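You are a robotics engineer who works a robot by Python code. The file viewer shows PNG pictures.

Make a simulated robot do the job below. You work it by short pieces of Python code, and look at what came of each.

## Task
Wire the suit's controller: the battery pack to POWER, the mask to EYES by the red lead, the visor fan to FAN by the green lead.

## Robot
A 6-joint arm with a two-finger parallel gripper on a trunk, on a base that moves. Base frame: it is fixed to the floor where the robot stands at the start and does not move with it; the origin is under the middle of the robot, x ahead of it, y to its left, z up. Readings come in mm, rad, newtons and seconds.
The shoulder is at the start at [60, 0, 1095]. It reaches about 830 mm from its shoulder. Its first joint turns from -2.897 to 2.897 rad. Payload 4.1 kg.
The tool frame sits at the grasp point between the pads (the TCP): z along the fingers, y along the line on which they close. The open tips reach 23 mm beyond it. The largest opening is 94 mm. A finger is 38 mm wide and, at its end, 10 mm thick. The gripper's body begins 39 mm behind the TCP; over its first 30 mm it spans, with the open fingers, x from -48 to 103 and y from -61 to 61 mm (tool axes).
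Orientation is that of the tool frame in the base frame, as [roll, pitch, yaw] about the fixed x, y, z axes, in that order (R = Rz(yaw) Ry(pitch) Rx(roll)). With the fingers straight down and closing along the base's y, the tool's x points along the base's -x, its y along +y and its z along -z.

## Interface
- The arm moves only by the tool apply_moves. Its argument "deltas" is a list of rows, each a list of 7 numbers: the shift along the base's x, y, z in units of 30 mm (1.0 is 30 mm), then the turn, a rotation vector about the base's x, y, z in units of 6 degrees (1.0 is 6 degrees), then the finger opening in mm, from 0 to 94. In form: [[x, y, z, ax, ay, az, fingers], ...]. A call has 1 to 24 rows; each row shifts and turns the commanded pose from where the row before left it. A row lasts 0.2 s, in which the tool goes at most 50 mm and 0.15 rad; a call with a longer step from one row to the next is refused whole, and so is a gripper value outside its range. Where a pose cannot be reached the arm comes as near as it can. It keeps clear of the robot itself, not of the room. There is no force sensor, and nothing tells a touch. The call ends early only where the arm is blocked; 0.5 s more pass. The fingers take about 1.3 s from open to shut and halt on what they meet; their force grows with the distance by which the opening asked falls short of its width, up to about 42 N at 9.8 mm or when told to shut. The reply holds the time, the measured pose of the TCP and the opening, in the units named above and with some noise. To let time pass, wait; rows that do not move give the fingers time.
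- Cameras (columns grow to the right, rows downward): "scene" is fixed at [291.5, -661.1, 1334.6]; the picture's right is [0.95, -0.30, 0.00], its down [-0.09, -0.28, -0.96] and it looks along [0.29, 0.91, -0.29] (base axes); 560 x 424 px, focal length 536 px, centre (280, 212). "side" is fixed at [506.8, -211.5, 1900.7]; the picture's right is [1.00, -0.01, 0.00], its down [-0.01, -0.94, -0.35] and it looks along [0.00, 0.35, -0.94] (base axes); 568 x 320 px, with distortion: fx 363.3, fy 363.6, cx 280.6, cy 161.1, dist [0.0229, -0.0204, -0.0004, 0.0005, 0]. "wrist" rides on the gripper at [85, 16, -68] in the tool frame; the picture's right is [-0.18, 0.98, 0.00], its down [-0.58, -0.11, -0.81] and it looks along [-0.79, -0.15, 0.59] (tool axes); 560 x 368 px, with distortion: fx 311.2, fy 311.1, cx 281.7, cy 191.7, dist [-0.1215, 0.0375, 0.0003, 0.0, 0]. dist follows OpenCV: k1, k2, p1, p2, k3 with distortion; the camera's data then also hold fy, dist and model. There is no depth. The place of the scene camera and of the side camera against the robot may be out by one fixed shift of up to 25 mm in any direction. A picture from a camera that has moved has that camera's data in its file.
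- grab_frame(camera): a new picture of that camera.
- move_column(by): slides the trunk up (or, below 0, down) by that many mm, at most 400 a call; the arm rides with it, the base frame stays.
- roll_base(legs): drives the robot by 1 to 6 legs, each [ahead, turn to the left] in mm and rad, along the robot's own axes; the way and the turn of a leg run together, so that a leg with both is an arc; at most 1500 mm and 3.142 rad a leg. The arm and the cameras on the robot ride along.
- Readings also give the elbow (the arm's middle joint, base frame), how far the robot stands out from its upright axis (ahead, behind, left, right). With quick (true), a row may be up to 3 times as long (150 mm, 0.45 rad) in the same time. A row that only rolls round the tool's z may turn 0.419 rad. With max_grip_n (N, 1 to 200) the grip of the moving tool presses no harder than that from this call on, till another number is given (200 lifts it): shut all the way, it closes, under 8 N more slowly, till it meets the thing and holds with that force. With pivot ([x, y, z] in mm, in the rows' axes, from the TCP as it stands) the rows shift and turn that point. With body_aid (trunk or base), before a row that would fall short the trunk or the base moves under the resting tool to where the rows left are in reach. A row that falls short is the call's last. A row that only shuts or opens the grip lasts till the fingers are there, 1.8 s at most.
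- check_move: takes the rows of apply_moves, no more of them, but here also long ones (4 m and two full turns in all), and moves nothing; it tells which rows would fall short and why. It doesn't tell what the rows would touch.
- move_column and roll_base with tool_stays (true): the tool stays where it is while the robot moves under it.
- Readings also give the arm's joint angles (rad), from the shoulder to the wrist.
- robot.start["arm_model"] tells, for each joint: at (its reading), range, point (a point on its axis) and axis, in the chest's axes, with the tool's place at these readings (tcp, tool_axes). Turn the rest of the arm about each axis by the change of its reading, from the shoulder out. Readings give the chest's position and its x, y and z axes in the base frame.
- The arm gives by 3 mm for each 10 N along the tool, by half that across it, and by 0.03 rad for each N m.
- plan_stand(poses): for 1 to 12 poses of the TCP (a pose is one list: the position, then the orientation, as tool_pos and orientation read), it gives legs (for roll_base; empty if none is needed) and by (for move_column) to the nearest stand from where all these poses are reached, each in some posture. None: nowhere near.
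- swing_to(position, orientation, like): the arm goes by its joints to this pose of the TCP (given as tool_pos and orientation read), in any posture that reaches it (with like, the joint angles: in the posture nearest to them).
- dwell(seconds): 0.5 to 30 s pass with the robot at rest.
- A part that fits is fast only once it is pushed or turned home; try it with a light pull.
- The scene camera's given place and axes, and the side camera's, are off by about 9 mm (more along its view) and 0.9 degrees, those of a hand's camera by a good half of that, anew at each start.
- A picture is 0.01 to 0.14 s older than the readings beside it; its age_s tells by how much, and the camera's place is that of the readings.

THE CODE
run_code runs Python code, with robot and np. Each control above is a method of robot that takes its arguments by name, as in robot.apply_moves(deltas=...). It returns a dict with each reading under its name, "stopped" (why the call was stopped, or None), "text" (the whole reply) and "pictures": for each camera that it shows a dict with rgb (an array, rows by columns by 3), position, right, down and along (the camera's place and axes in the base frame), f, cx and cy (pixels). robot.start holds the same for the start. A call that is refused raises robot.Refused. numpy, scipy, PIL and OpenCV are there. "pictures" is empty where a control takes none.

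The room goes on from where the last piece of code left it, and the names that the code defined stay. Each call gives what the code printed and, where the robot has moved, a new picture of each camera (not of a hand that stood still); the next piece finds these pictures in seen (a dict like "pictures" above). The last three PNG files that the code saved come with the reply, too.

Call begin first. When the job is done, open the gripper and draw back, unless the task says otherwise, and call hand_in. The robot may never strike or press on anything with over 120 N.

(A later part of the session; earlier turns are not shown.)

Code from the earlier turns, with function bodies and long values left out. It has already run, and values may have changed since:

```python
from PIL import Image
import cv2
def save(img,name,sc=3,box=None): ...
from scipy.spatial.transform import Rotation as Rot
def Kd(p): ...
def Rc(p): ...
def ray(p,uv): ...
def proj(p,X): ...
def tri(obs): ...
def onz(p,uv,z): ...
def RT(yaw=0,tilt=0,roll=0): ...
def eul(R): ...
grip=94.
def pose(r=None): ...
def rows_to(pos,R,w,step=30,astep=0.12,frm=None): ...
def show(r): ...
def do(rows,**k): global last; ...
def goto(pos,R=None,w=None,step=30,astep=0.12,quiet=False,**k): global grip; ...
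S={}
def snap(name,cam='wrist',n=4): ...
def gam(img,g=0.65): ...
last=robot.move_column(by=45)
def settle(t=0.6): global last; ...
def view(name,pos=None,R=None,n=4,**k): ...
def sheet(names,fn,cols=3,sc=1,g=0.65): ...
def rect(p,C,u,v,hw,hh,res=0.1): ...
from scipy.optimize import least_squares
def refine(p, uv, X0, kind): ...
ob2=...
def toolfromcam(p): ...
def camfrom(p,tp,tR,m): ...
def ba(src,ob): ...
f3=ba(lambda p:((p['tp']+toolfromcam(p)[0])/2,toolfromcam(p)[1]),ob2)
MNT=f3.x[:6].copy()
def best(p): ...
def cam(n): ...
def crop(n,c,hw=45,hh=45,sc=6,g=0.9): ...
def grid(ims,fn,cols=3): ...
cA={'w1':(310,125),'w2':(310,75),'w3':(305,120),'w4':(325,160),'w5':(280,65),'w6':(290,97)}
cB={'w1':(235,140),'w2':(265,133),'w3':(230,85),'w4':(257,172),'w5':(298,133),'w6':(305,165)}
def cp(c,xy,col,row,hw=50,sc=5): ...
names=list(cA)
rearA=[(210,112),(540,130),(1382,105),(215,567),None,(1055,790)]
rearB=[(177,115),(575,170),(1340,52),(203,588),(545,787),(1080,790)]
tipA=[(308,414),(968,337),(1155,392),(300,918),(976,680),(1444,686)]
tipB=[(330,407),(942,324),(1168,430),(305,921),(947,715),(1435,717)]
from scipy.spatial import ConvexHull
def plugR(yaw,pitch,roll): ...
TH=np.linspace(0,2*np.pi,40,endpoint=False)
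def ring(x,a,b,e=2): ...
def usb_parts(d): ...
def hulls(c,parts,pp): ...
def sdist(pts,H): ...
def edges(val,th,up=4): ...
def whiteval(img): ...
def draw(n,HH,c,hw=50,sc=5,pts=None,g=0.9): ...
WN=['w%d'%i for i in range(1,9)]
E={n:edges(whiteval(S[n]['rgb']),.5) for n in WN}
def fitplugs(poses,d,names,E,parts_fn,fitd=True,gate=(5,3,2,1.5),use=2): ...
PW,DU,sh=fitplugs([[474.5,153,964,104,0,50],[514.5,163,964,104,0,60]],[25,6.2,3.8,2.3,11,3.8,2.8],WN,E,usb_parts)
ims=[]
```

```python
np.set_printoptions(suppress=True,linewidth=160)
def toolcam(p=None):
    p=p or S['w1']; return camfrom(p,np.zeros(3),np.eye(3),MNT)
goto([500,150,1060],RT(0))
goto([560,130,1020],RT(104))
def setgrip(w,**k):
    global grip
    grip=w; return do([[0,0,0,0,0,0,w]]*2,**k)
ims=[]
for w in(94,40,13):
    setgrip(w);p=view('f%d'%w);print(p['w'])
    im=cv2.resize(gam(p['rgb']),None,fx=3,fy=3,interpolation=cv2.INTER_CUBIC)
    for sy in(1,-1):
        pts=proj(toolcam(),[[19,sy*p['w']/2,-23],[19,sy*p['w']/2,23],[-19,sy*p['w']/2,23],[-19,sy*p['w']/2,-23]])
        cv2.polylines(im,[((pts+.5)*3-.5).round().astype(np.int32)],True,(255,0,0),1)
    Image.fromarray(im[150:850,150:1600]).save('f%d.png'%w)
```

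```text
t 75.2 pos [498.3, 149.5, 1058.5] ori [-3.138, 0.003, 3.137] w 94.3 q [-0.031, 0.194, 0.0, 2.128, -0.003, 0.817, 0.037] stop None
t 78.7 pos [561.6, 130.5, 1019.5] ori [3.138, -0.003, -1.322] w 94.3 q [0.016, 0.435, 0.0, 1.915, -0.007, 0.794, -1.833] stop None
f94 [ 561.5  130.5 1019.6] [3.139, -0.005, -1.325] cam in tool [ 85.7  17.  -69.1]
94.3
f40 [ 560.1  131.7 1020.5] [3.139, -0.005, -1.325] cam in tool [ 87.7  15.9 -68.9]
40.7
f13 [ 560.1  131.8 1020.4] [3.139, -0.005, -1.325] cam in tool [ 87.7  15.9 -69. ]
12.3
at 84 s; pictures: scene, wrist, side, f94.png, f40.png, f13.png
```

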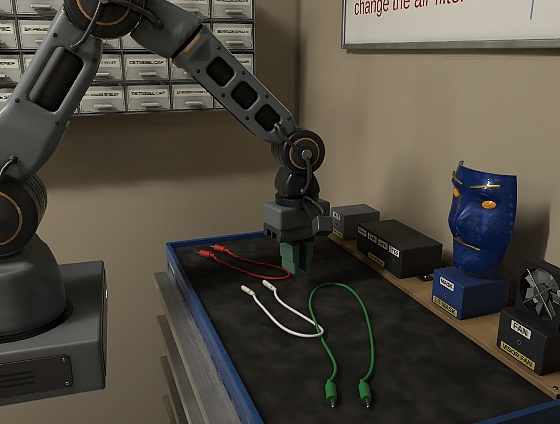

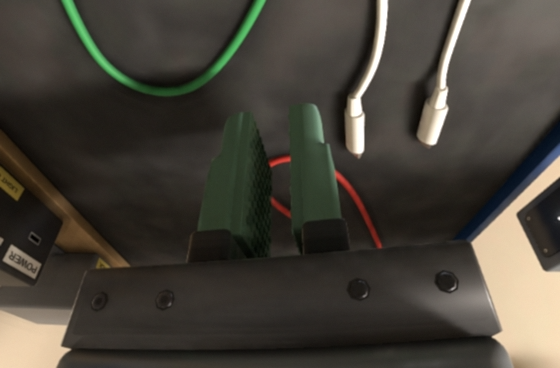

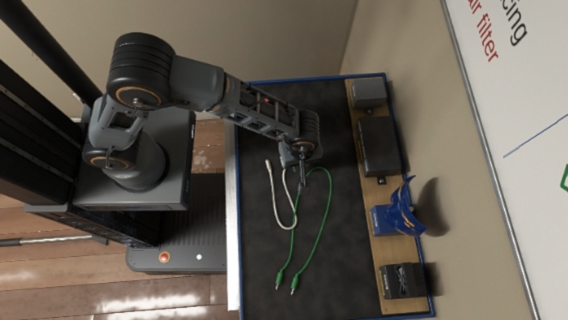

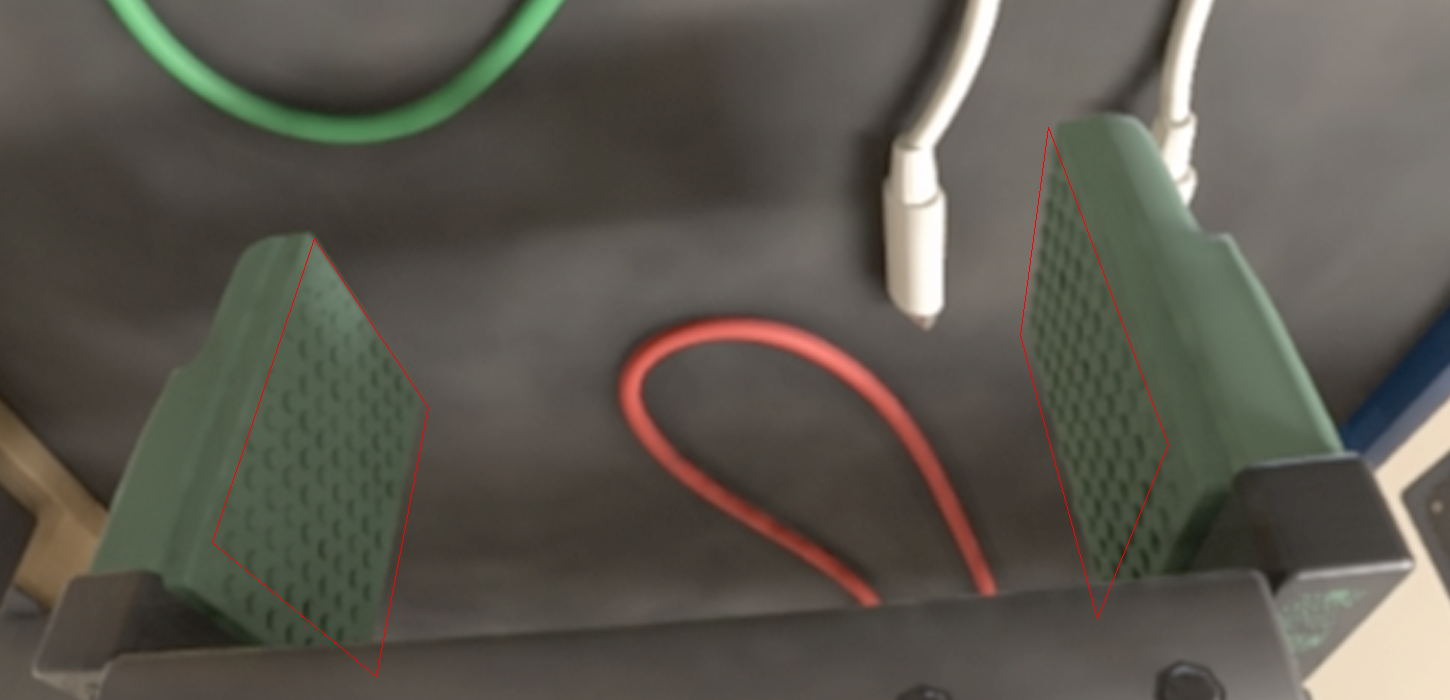

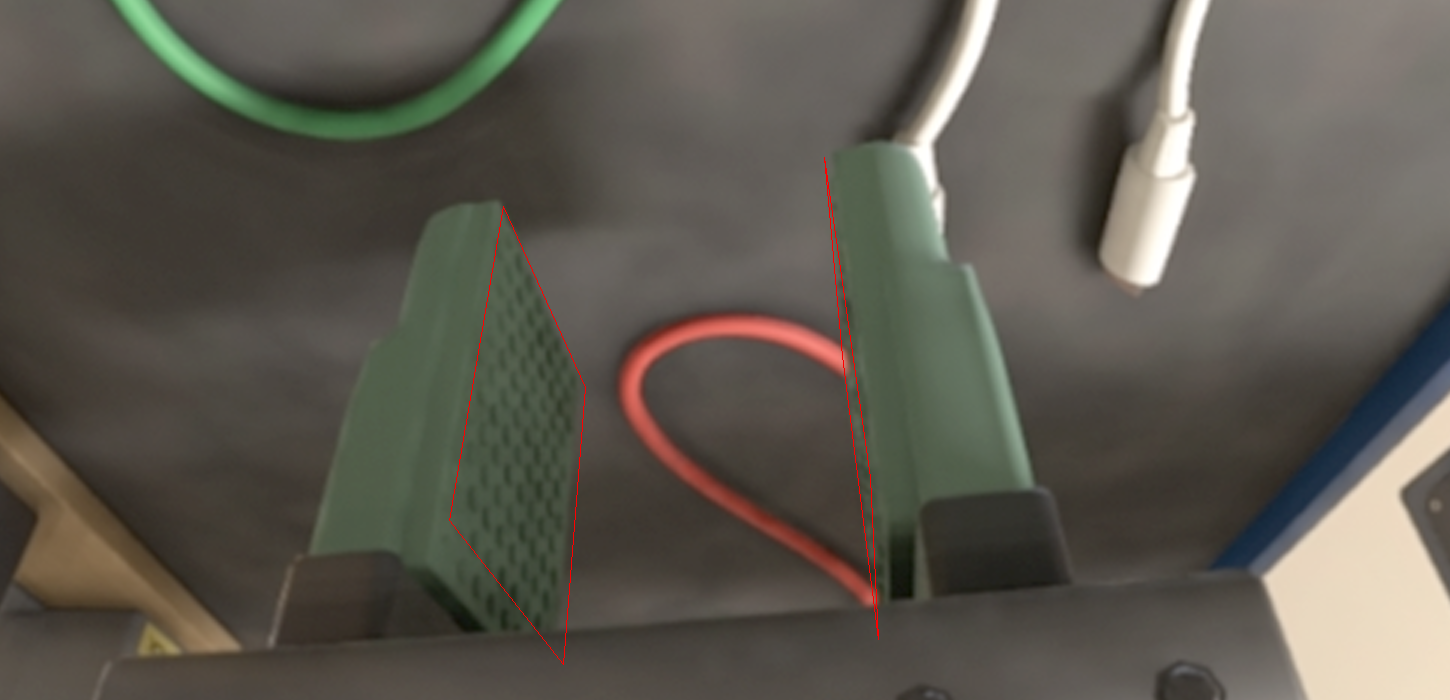

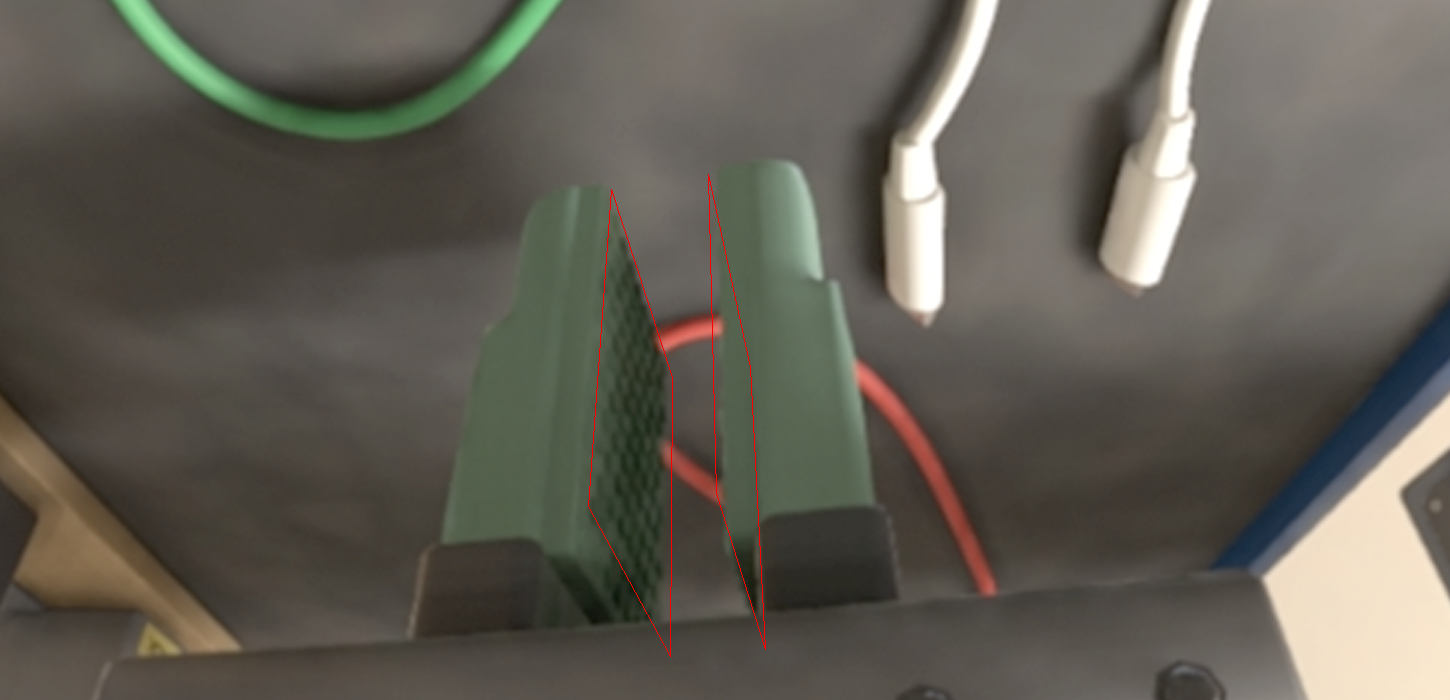

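```python
def rel(d=(0,0,0),rv=(0,0,0),n=1,w=None,**k):
    global grip
    if w is not None: grip=w
    return do([list(np.array(d,float)/30/n)+list(np.array(rv,float)/6/n)+[grip]]*n,**k)
def gray(p): return cv2.cvtColor(p['rgb'],cv2.COLOR_RGB2GRAY).astype(np.float32)
def shift(pa,pb,box):
    x0,y0,x1,y1=box;A=gray(pa)[y0:y1,x0:x1];B=gray(pb)
    c=cv2.matchTemplate(B,A,cv2.TM_CCOEFF_NORMED);j,i=np.unravel_index(c.argmax(),c.shape)
    W=np.array([[1,0,i],[0,1,j]],np.float32)
    try: _,W=cv2.findTransformECC(A,B,W,cv2.MOTION_TRANSLATION,(3,50,1e-5),None,3)
    except Exception as e: pass
    return (W[:,2]-[x0,y0]).round(2)
ref=S['f13'];box=(340,85,372,165)
for d in [(0,0,0)]*3+[(0,0,-.5)]*3+[(0,0,.5)]*3+[(.5,0,0)]*2+[(-.5,0,0)]*2:
    rel(d);settle(.5);p=snap('t',n=2);print(d,last['tool_pos'],toolfromcam(p)[0].round(1),last['joint angles'],shift(ref,p,box))
```

```text
(0, 0, 0) [560.1, 131.8, 1020.4] [ 560.4  129.6 1021.3] [0.014, 0.431, 0.0, 1.915, -0.007, 0.796, -1.829] [ 0.   -0.01]
(0, 0, 0) [560.1, 131.8, 1020.4] [ 560.4  129.6 1021.3] [0.014, 0.431, 0.0, 1.915, -0.007, 0.796, -1.829] [ 0.01 -0.01]
(0, 0, 0) [560.1, 131.8, 1020.4] [ 560.4  129.6 1021.3] [0.014, 0.431, 0.0, 1.915, -0.007, 0.796, -1.829] [-0.  0.]
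(0, 0, -0.5) [561.6, 129.7, 1019.7] [ 560.1  130.6 1019.4] [0.017, 0.433, 0.0, 1.915, -0.007, 0.794, -1.831] [0.02 2.41]
(0, 0, -0.5) [561.6, 129.7, 1019.7] [ 560.1  130.6 1019.4] [0.017, 0.433, 0.0, 1.915, -0.007, 0.794, -1.831] [0.04 2.41]
(0, 0, -0.5) [560.8, 130.1, 1018.7] [ 559.7  131.  1019. ] [0.016, 0.436, 0.0, 1.915, -0.007, 0.792, -1.831] [0.37 3.77]
(0, 0, 0.5) [561.3, 128.4, 1019.8] [ 559.3  130.2 1020.1] [0.016, 0.433, 0.0, 1.915, -0.007, 0.794, -1.831] [0.16 2.33]
(0, 0, 0.5) [561.3, 128.4, 1019.8] [ 559.3  130.2 1020.1] [0.016, 0.435, 0.0, 1.915, -0.007, 0.794, -1.831] [0.14 2.41]
(0, 0, 0.5) [560.8, 131.4, 1020.4] [ 559.5  129.9 1020.3] [0.016, 0.431, 0.0, 1.915, -0.007, 0.796, -1.831] [-0.08  1.06]
(0.5, 0, 0) [560.8, 131.4, 1020.4] [ 559.5  129.9 1020.3] [0.016, 0.431, 0.0, 1.915, -0.007, 0.796, -1.831] [-0.14  1.11]
(0.5, 0, 0) [561.4, 130.1, 1020.5] [ 559.1  129.9 1022. ] [0.016, 0.433, 0.0, 1.911, -0.007, 0.798, -1.829] [1.25 0.78]
(-0.5, 0, 0) [561.5, 130.1, 1020.4] [ 559.2  129.9 1021.9] [0.016, 0.435, 0.0, 1.911, -0.007, 0.798, -1.829] [1.34 0.75]
(-0.5, 0, 0) [560.9, 130.5, 1020.7] [ 560.7  129.9 1021.2] [0.016, 0.433, 0.0, 1.915, -0.007, 0.796, -1.829] [0.09 1.1 ]
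at 96 s; pictures: scene, wrist, side
```

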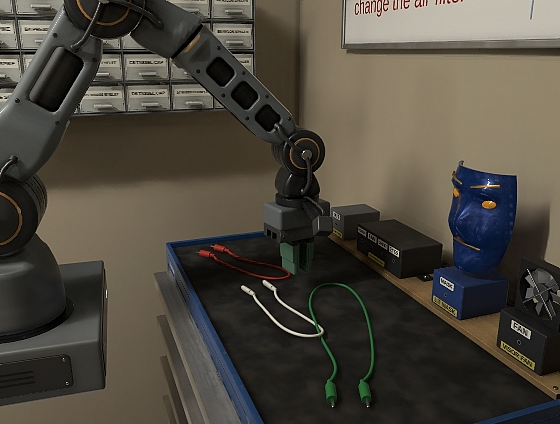

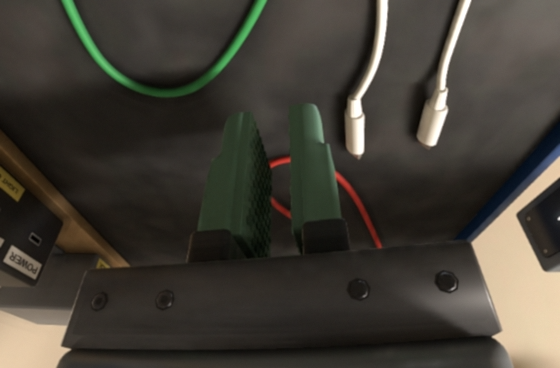

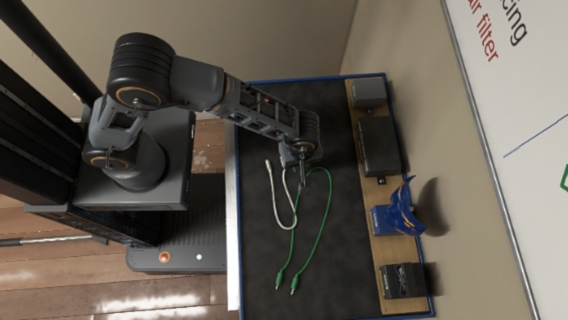

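```python
CP=np.array([560.3,130.2,1020.6]);CR=RT(104);LOG=[]
def do(rows,**k):
    global last,CP,CR
    for i in range(0,len(rows),24):
        ch=[[float(x) for x in r] for r in rows[i:i+24]]
        last=robot.apply_moves(deltas=ch,**k)
        for r in ch:
            CP=CP+30*np.array(r[:3]);CR=Rot.from_rotvec(np.radians(6*np.array(r[3:6]))).as_matrix()@CR
        if last['stopped']:
            print('STOP',last['text']);CP,CR=pose();break
    return last
def goto(pos=None,R=None,w=None,step=30,astep=0.12,quiet=True,**k):
    global grip
    if w is not None: grip=w
    r=do(rows_to(CP if pos is None else pos,CR if R is None else R,grip,step,astep,frm=(CP,CR)),**k)
    if not quiet: show(r)
    return r
def view(name,pos=None,R=None,n=3,quiet=False,**k):
    if pos is not None or R is not None: goto(pos,R,**k)
    settle(.5); p=snap(name,n=n); p['tp'],p['tR']=pose(); p['q']=last['joint angles']; p['w']=last['width'];p['cp'],p['cR']=CP.copy(),CR.copy()
    t,R=best(p); p['err']=np.r_[t-CP,np.degrees(Rot.from_matrix(R@CR.T).as_rotvec())]; LOG.append(p['err'])
    if not quiet: print(name,'cmd',CP.round(1),'err',p['err'].round(2),'w',p['w'])
    return p
goto([560,130,988]);ref=view('m0')
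cB_=proj(cam('m0'),[[517,152,964]])[0];box=(int(cB_[0])-25,int(cB_[1])-40,int(cB_[0])+25,int(cB_[1])+40)
for z in np.arange(986.5,977,-1.5):
    p=view('t',[560,130,z]);print('   ',shift(ref,p,box))
    if p['err'][2]>2.5: break
goto([560,130,1000]);
```

```text
m0 cmd [560. 130. 988.] err [-0.54 -0.01  0.47 -0.31  0.07  0.09] w 12.3
t cmd [560.  130.  986.5] err [-0.31  0.46  0.65 -0.3   0.11  0.1 ] w 12.3
    [3.16 2.94]
t cmd [560. 130. 985.] err [ 0.63  0.11 -0.41 -0.29  0.05  0.12] w 12.3
    [3.82 5.6 ]
t cmd [560.  130.  983.5] err [ 0.11  0.84 -0.03 -0.31  0.07  0.09] w 12.3
    [4.54 8.37]
t cmd [560. 130. 982.] err [-0.36  0.29  1.03 -0.21  0.08  0.08] w 12.3
    [4.8 9.3]
t cmd [560.  130.  980.5] err [-0.35  0.25  2.45 -0.12 -0.02  0.05] w 12.3
    [4.88 9.4 ]
t cmd [560. 130. 979.] err [-0.09 -0.39  4.18 -0.01 -0.01  0.08] w 12.2
    [4.87 9.41]
at 103 s; pictures: scene, wrist, side
```

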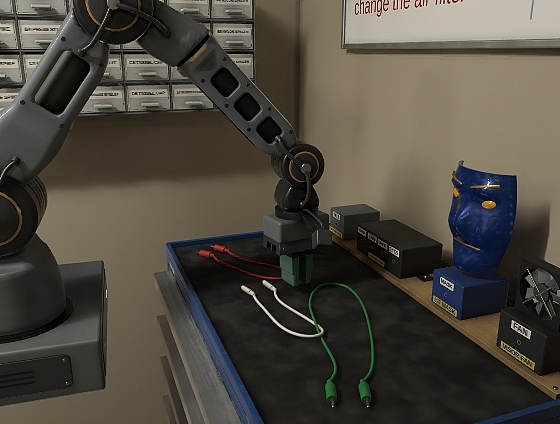

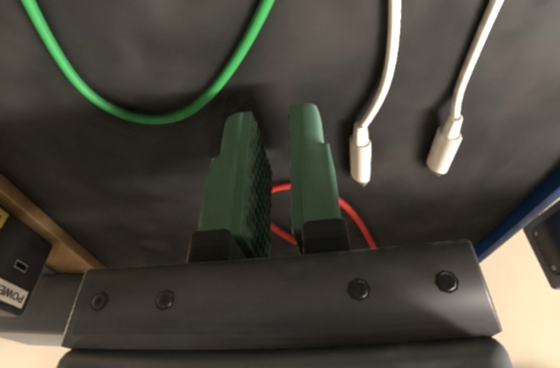

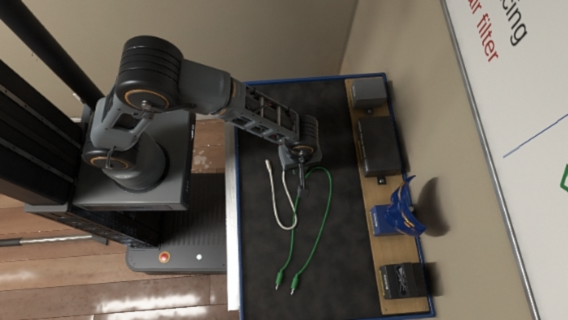

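```python
CR=Rot.from_rotvec(np.radians([-.3,.07,.09])).as_matrix()@CR
def hd(y): return np.array([np.cos(np.radians(y)),np.sin(np.radians(y)),0])
t=np.array([475.7,152.8,0])-23*hd(104)
goto([t[0],t[1],1000],RT(104),w=26)
view('a0',[t[0],t[1],983.8],step=8)
setgrip(0,max_grip_n=5);view('a1')
grid([crop(n,(255,140),130,100,3,.8) for n in('a0','a1')],'a.png',2)
```

```text
a0 cmd [481.3 130.5 983.8] err [ 0.62 -0.3  -0.41  0.22 -0.12  0.12] w 26.3
a1 cmd [481.3 130.5 983.8] err [ 0.63  0.04 -0.63  0.18 -0.13  0.12] w 8.9
at 109 s; pictures: scene, wrist, side, a.png
```

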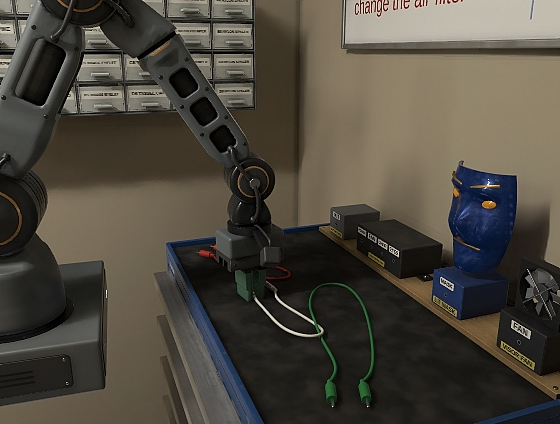

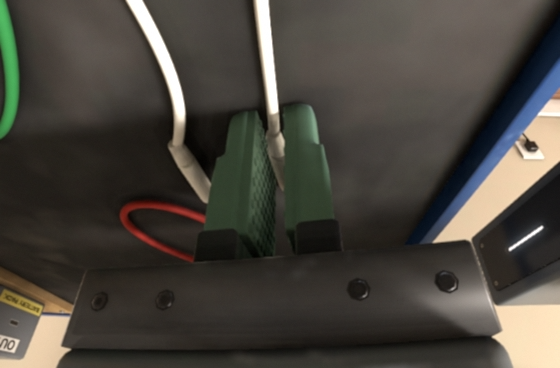

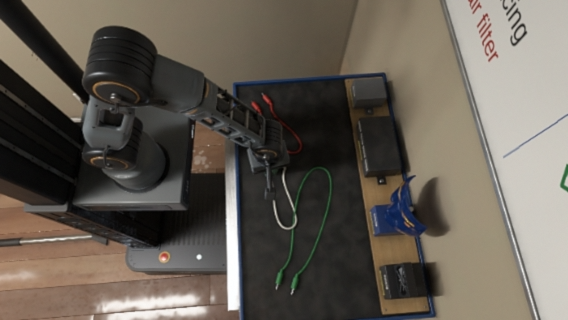

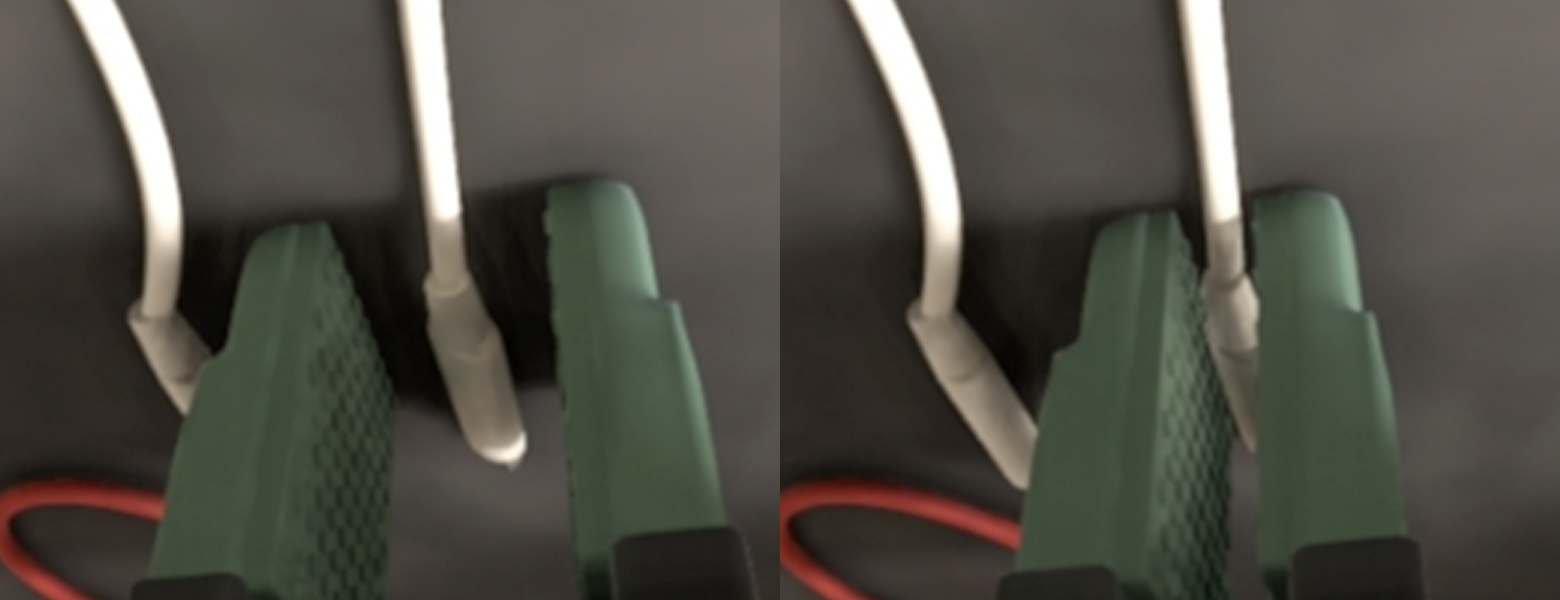

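```python
def goto_pt(pt_world,R,pt_tool,nseg=None,**k):
    # move so that tool-frame point pt_tool goes straight to pt_world
    global grip
    pt_tool=np.array(pt_tool,float);a=CP+CR@pt_tool;rv=Rot.from_matrix(R@CR.T).as_rotvec()
    step=k.pop('step',20);astep=k.pop('astep',.1)
    n=nseg or max(1,int(np.ceil(max(np.linalg.norm(pt_world-a)/step,np.linalg.norm(rv)/astep))))
    rows=[];p,Rn=CP.copy(),CR.copy()
    for i in range(1,n+1):
        Ri=Rot.from_rotvec(rv*i/n).as_matrix()@CR;pi=a+(np.array(pt_world)-a)*i/n-Ri@pt_tool
        rows+=rows_to(pi,Ri,grip,45,.14,frm=(p,Rn));p,Rn=pi,Ri
    return do(rows,**k)
c0=CP+CR@np.array([0,0,18.])
goto_pt(c0+[0,0,12],RT(104),[0,0,18],step=6)
view('a2')
goto_pt(c0+[0,0,10],RT(104,0,-35),[0,0,18])
view('a3')
setgrip(20);view('a4')
goto(CP+CR@np.array([0,0,-30.]),step=10)
view('a5',[490,130,1010],RT(104))
grid([crop(n,(255,140),130,100,3,.8) for n in('a2','a3','a4','a5')],'a.png',2)
```

```text
a2 cmd [481.3 130.5 995.8] err [ 0.03  0.58  0.09  0.13 -0.16  0.11] w 7.3
a3 cmd [471.2 128.  990.5] err [ 3.85  1.04  3.77 -2.39 10.71 -0.01] w 0.0
a4 cmd [471.2 128.  990.5] err [ 3.85  1.04  3.76 -2.39 10.72 -0.01] w 19.9
a5 cmd [ 490.  130. 1010.] err [ 3.48  0.68  4.21 -2.52 10.49  0.22] w 19.9
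at 118 s; pictures: scene, wrist, side, a.png
```

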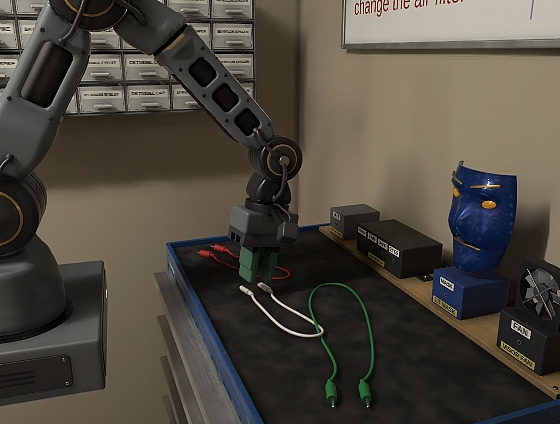

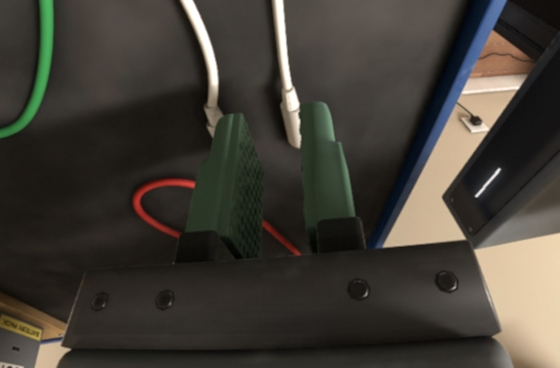

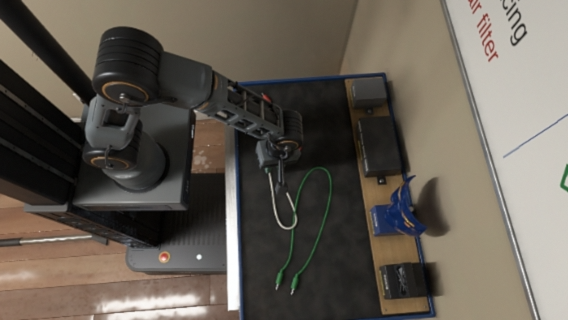

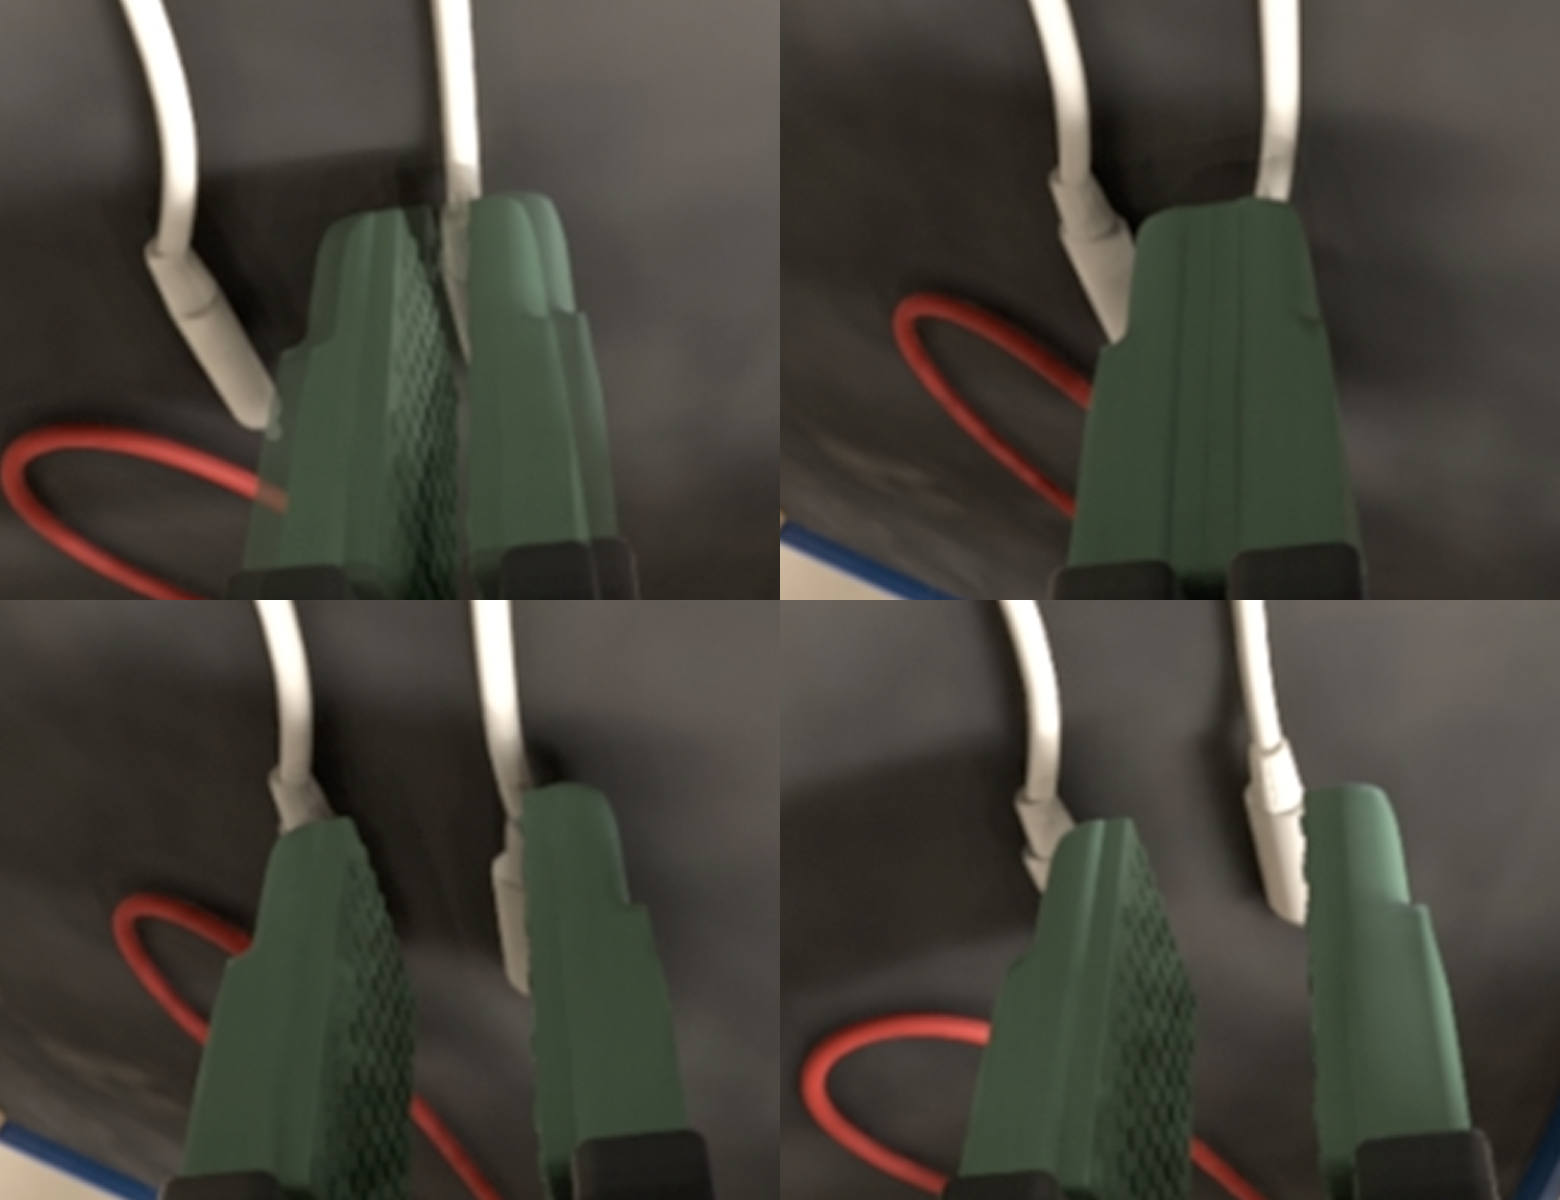

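```python
print(last['text'])
print(S['a3']['q'])
CP,CR=best(S['a5'])
def do(rows,**k):
    global last,CP,CR
    for i in range(0,len(rows),24):
        ch=[[float(x) for x in r] for r in rows[i:i+24]]
        last=robot.apply_moves(deltas=ch,**k)
        for r in ch:
            CP=CP+30*np.array(r[:3]);CR=Rot.from_rotvec(np.radians(6*np.array(r[3:6]))).as_matrix()@CR
        p,R=pose();e=np.linalg.norm(p-CP);ea=np.degrees(Rot.from_matrix(R@CR.T).magnitude())
        if last['stopped'] or not last['text'].startswith('time') or e>9 or ea>3:
            print('SHORT/STOP',e,ea,last['text']);CP,CR=pose();raise RuntimeError('move fell short')
    return last
print(robot.check_move(deltas=rows_to([471.2,128,990.5],RT(104,0,-35),20,frm=(CP,CR)))['text'])
view('w1',[495,135,1005],RT(104),w=94)
view('w5',[500,150,1005],RT(14))
view('w7',[490,175,1005],RT(-76,0))
view('w8',[490,175,1015],RT(-76,22))
grid([crop(n,(280,130),130,100,3,1) for n in('w1','w5','w7','w8')],'a.png',2)
```

```text
time: 117.6
tool_pos: [494.1, 131.1, 1015.2]
orientation: [2.953, 0.002, -1.323]
width: 19.9
joint angles: [0.0, 0.368, 0.0, 2.058, -0.056, 0.901, -1.782]
elbow: [278.5, 139.1, 1419.5]
trunk travel left (down, up): [-570.0, 20.0]
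robot x, y, heading: [70.0, 137.7, -0.0]
stands out: [501.0, 255.0, 278.0, 268.0]
chest position: [70.5, 139.8, 1140.1]
chest axes: [[1.0, -0.0025, 0.0], [0.0025, 1.0, -0.0001], [0.0, 0.0001, 1.0]]
[0.101, 0.18, 0.0, 2.494, 1.105, 0.161, -2.99]
would fall short: row 6, 7 (row 6: joint 6 at its end (1 is at the shoulder); short by 5.0 mm and 0.07 rad; the last pose is in reach with the trunk moved by -100.0 mm; with body_aid the robot looks for a place from which the rows are in reach)
w1 cmd [ 495.  135. 1005.] err [ 1.26  0.74 -0.41 -0.07  0.21 -0.28] w 94.1
w5 cmd [ 500.  150. 1005.] err [ 0.21  1.21 -0.34 -0.04  0.16 -0.06] w 94.1
w7 cmd [ 490.  175. 1005.] err [ 0.92  0.96 -1.35 -0.18 -0.21 -0.21] w 94.1
w8 cmd [ 490.  175. 1015.] err [ 2.74  1.23 -1.36  0.1  -0.42 -0.11] w 94.1
at 128 s; pictures: scene, wrist, side, a.png
```

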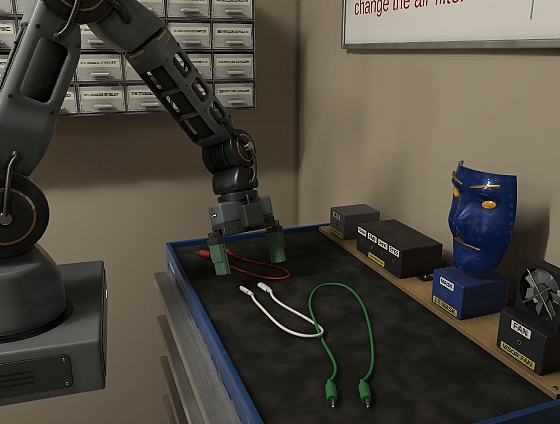

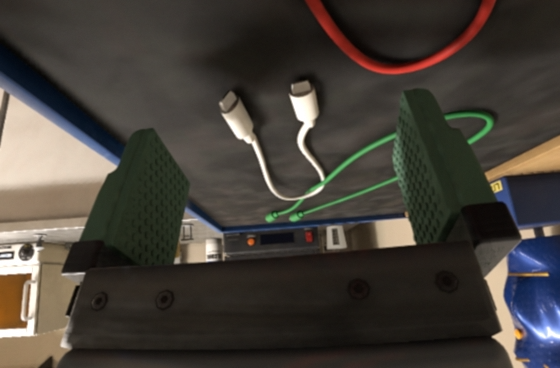

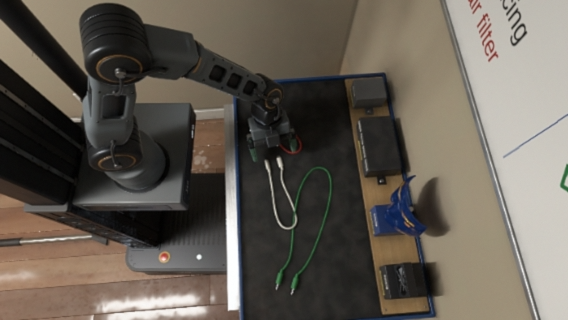

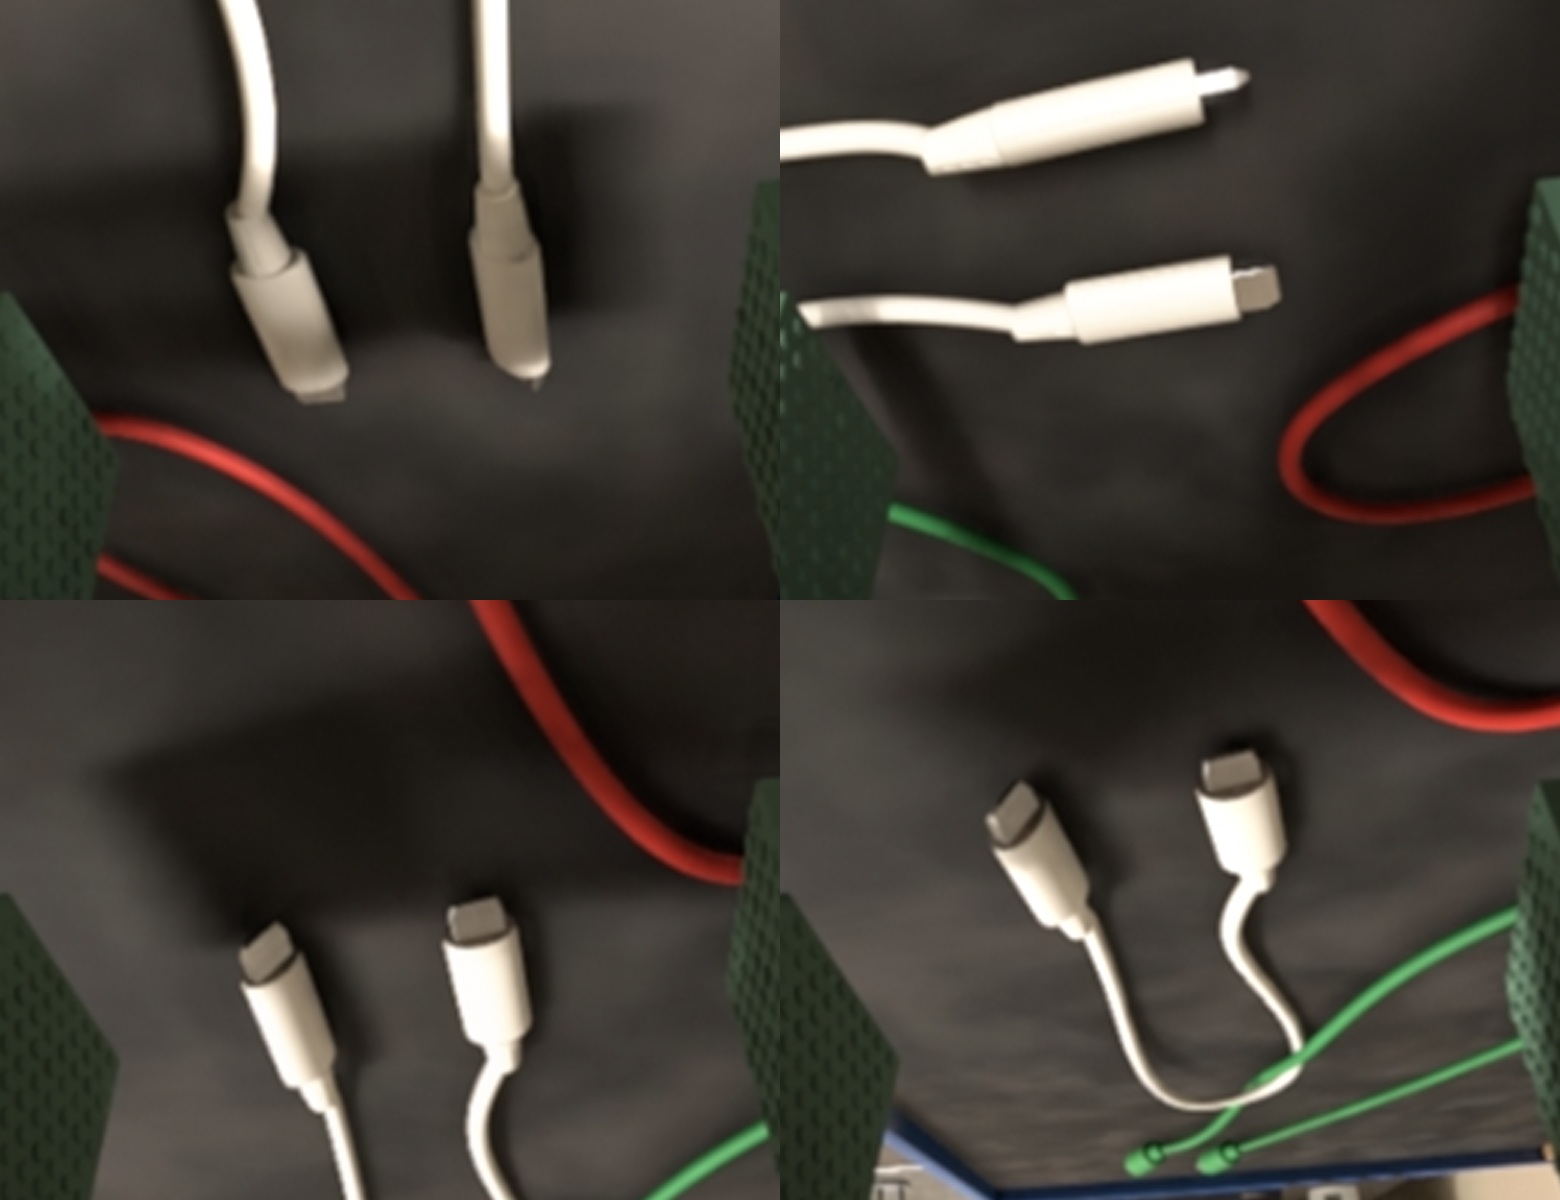

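```python
CP=CP+[1,1,-.8];LOG.clear()
goto([520,200,1050],RT(0))
goto([640,330,1030],RT(4))
view('b1',[678,340,1014],RT(4))
view('b2',[670,320,1014],RT(34))
view('b3',[675,350,1014],RT(-26))
view('b4',[680,340,1005],RT(4,22))
view('b5',[690,335,1050],RT(4,-12))
view('b6',[686,232,1014],RT(4))
view('b7',[690,185,1014],RT(4))
view('b8',[694,125,1014],RT(4))
view('b9',[690,135,1010],RT(-20,15))
sheet(['b%d'%i for i in range(1,10)],'a.png')
print(np.mean(LOG,0).round(2),np.std(LOG,0).round(2))
```

```text
b1 cmd [ 678.  340. 1014.] err [-0.2  -0.42  0.68 -0.19 -0.07 -0.11] w 94.1
b2 cmd [ 670.  320. 1014.] err [-0.24  0.89  0.62 -0.04 -0.06 -0.16] w 94.1
b3 cmd [ 675.  350. 1014.] err [ 1.01 -0.73  0.78  0.12  0.09 -0.07] w 94.1
b4 cmd [ 680.  340. 1005.] err [ 1.06 -0.37  0.86  0.15  0.02 -0.29] w 94.1
b5 cmd [ 690.  335. 1050.] err [-0.06  0.14  0.66  0.   -0.22 -0.29] w 94.1
b6 cmd [ 686.  232. 1014.] err [-0.18 -1.1  -0.08  0.05 -0.13 -0.28] w 94.1
b7 cmd [ 690.  185. 1014.] err [ 1.45 -1.73 -0.44  0.06 -0.15 -0.31] w 94.1
b8 cmd [ 694.  125. 1014.] err [-0.05 -0.82  0.66  0.08 -0.19 -0.26] w 94.1
b9 cmd [ 690.  135. 1010.] err [-0.44 -0.1   1.13  0.33  0.25  0.17] w 94.1
[ 0.26 -0.47  0.54  0.06 -0.05 -0.18] [0.66 0.71 0.46 0.13 0.14 0.15]
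at 149 s; pictures: scene, wrist, side, a.png
```

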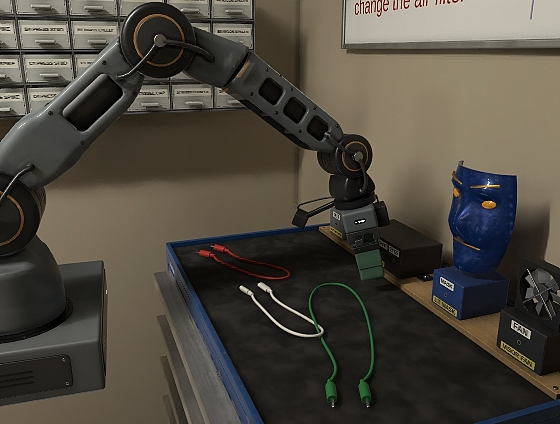

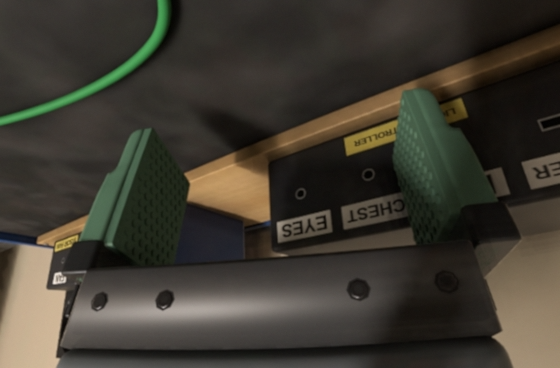

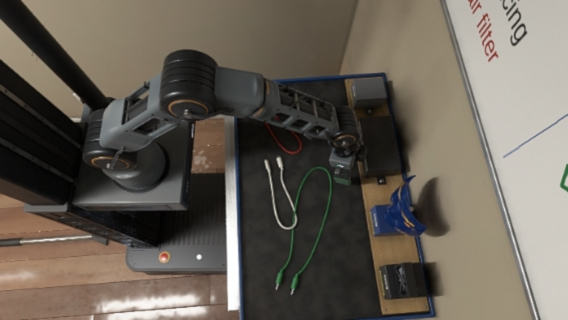

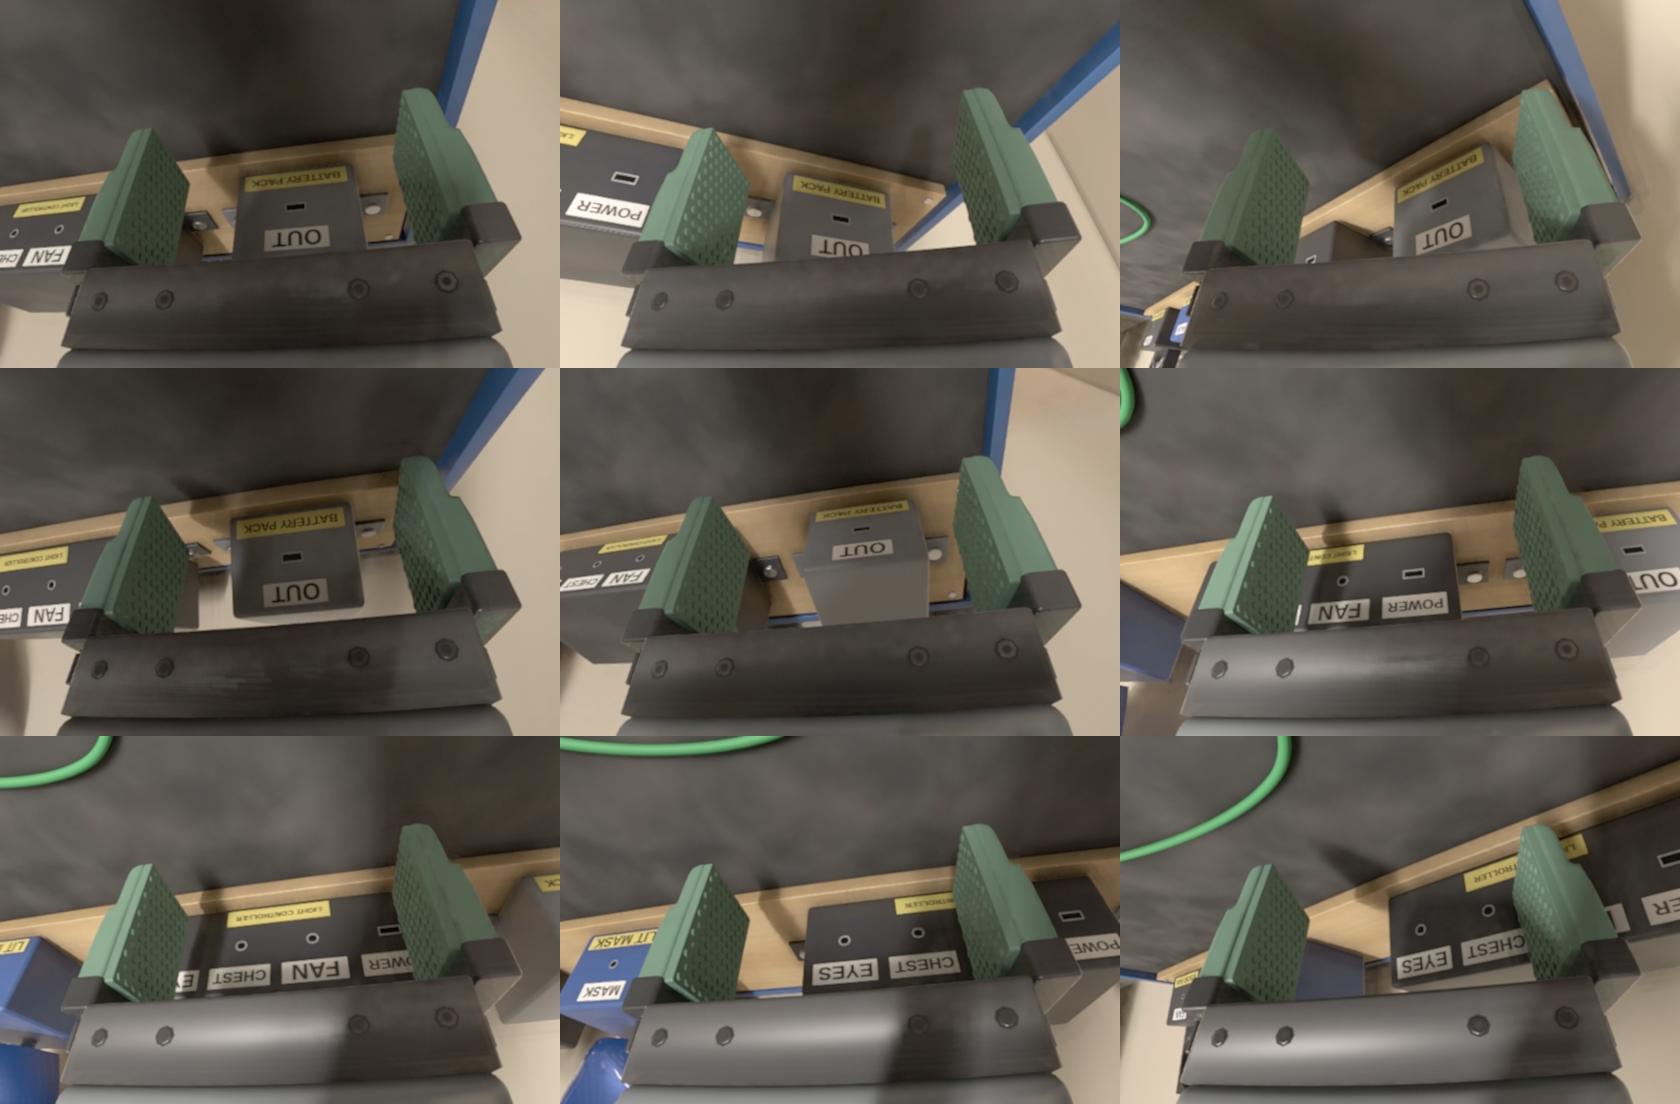

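```python
add={'OUT':{'b1':(295,207),'b2':(281,218),'b3':(319,204),'b4':(292,189),'b5':(302,161),'b6':(514,182)},
'POWER':{'b2':(65,178),'b6':(294,206),'b8':(511,180)},
'FAN':{'b1':(59,229),'b4':(52,217),'b5':(80,190),'b6':(223,213),'b7':(312,202)},
'CHEST':{'b1':(14,233),'b7':(241,209),'b8':(358,197),'b9':(368,174)},
'EYES':{'b8':(284,204),'b9':(300,194)},'MASK':{'b8':(53,228)}}
X={k:f3.x[6+3*i:9+3*i].copy() for i,k in enumerate(ob2)}
for k,o in add.items():
    for n,uv in o.items(): ob2[k][n]=refine(cam(n),uv,X[k],'usb' if k in('POWER','OUT') else 'jack')
fo=[(94.3,1,-1,(313,234)),(94.3,-1,-1,(420,400)),(94.3,1,1,(1056,122)),(94.3,-1,1,(1027,340)),(40.7,1,-1,(500,202)),(40.7,-1,-1,(580,380)),(40.7,1,1,(832,152)),(12.3,1,-1,(610,186)),(12.3,-1,-1,(665,375)),(12.3,1,1,(716,168))]
def ba2(ob,sp=.55,sr=.0009,su=.2):
    keys=list(ob);V=sorted({n for o in ob.values() for n in o});B={n:best(S[n]) for n in V};K=len(keys)
    def res(x):
        m=x[:6];fp=x[6:9];Xs=x[9:9+3*K].reshape(-1,3);D=x[9+3*K:].reshape(-1,6);r=[]
        for j,n in enumerate(V):
            c=camfrom(S[n],B[n][0]+D[j,:3],Rot.from_rotvec(D[j,3:]).as_matrix()@B[n][1],m)
            ii=[i for i,k in enumerate(keys) if n in ob[k]]
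            r.append(((proj(c,Xs[ii])-np.array([ob[keys[i]][n] for i in ii]))/su).ravel())
        c=camfrom(S['k1'],np.zeros(3),np.eye(3),m)
        P=[[sx*(19+fp[0]),sy*(w/2+fp[1]),23+fp[2]] for w,sx,sy,_ in fo];U=(np.array([f[3] for f in fo])+150.5)/3-.5
        rf=((proj(c,P)-U)/.7).ravel()
        return np.r_[np.concatenate(r),rf,fp/[1,.5,.4],(D[:,:3]/sp).ravel(),(D[:,3:]/sr).ravel(),m[:3]/5,m[3:]/.01]
    f=least_squares(res,np.r_[MNT,np.zeros(3),np.concatenate([X[k] for k in keys]),np.zeros(6*len(V))],x_scale='jac')
    C=np.sqrt(np.diag(np.linalg.inv(f.jac.T@f.jac)));no=2*sum(len(o) for o in ob.values())
    print('rms img',np.sqrt(np.mean(f.fun[:no]**2))*su,'fing',np.sqrt(np.mean(f.fun[no:no+20]**2))*.7)
    print('mount',f.x[:3].round(2),np.degrees(f.x[3:6]).round(2),'+-',C[:3].round(2),np.degrees(C[3:6]).round(2),'fp',f.x[6:9].round(2))
    for i,k in enumerate(keys): print(k,f.x[9+3*i:12+3*i].round(2),C[9+3*i:12+3*i].round(2))
    D=f.x[9+3*K:].reshape(-1,6);print('pose rms',D[:,:3].std(0).round(2),D[:,3:].std(0).round(4))
    return f.x[:6],{k:f.x[9+3*i:12+3*i] for i,k in enumerate(keys)},dict(zip(V,D))
MNT,X,D=ba2(ob2)
for n in D:
    if n[0]=='b': print(n,(S[n]['err'][:3]+D[n][:3]).round(2))
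```

```text
rms img 0.05078819451660976 fing 0.8697969493971404
mount [ 5.59  1.75 -0.68] [-0.04 -0.26 -0.27] +- [0.34 0.23 0.47] [0.09 0.1  0.09] fp [-0.17  0.61 -0.06]
POWER [726.18 233.46 995.78] [0.36 0.19 0.42]
FAN [728.86 195.46 995.74] [0.36 0.21 0.42]
CHEST [731.3  158.57 995.8 ] [0.39 0.25 0.44]
EYES [733.73 121.6  995.86] [0.5  0.33 0.48]
OUT [718.8  342.22 995.71] [0.36 0.24 0.45]
MASK [743.1  -21.61 996.17] [1.2  1.54 0.83]
pose rms [0.37 0.42 0.35] [0.0003 0.0001 0.0002]
b1 [-0.48 -0.91  0.29]
b2 [-0.05  0.83  0.66]
b3 [ 0.89 -0.66  0.56]
b4 [ 0.26 -0.38  0.24]
b5 [0.16 0.51 0.48]
b6 [-0.02 -0.74  0.33]
b7 [ 1.36 -1.39 -0.21]
b8 [ 0.63 -1.02  0.72]
b9 [-0.97 -0.79  0.89]
at 149 s; pictures: none, as the robot has not moved
```

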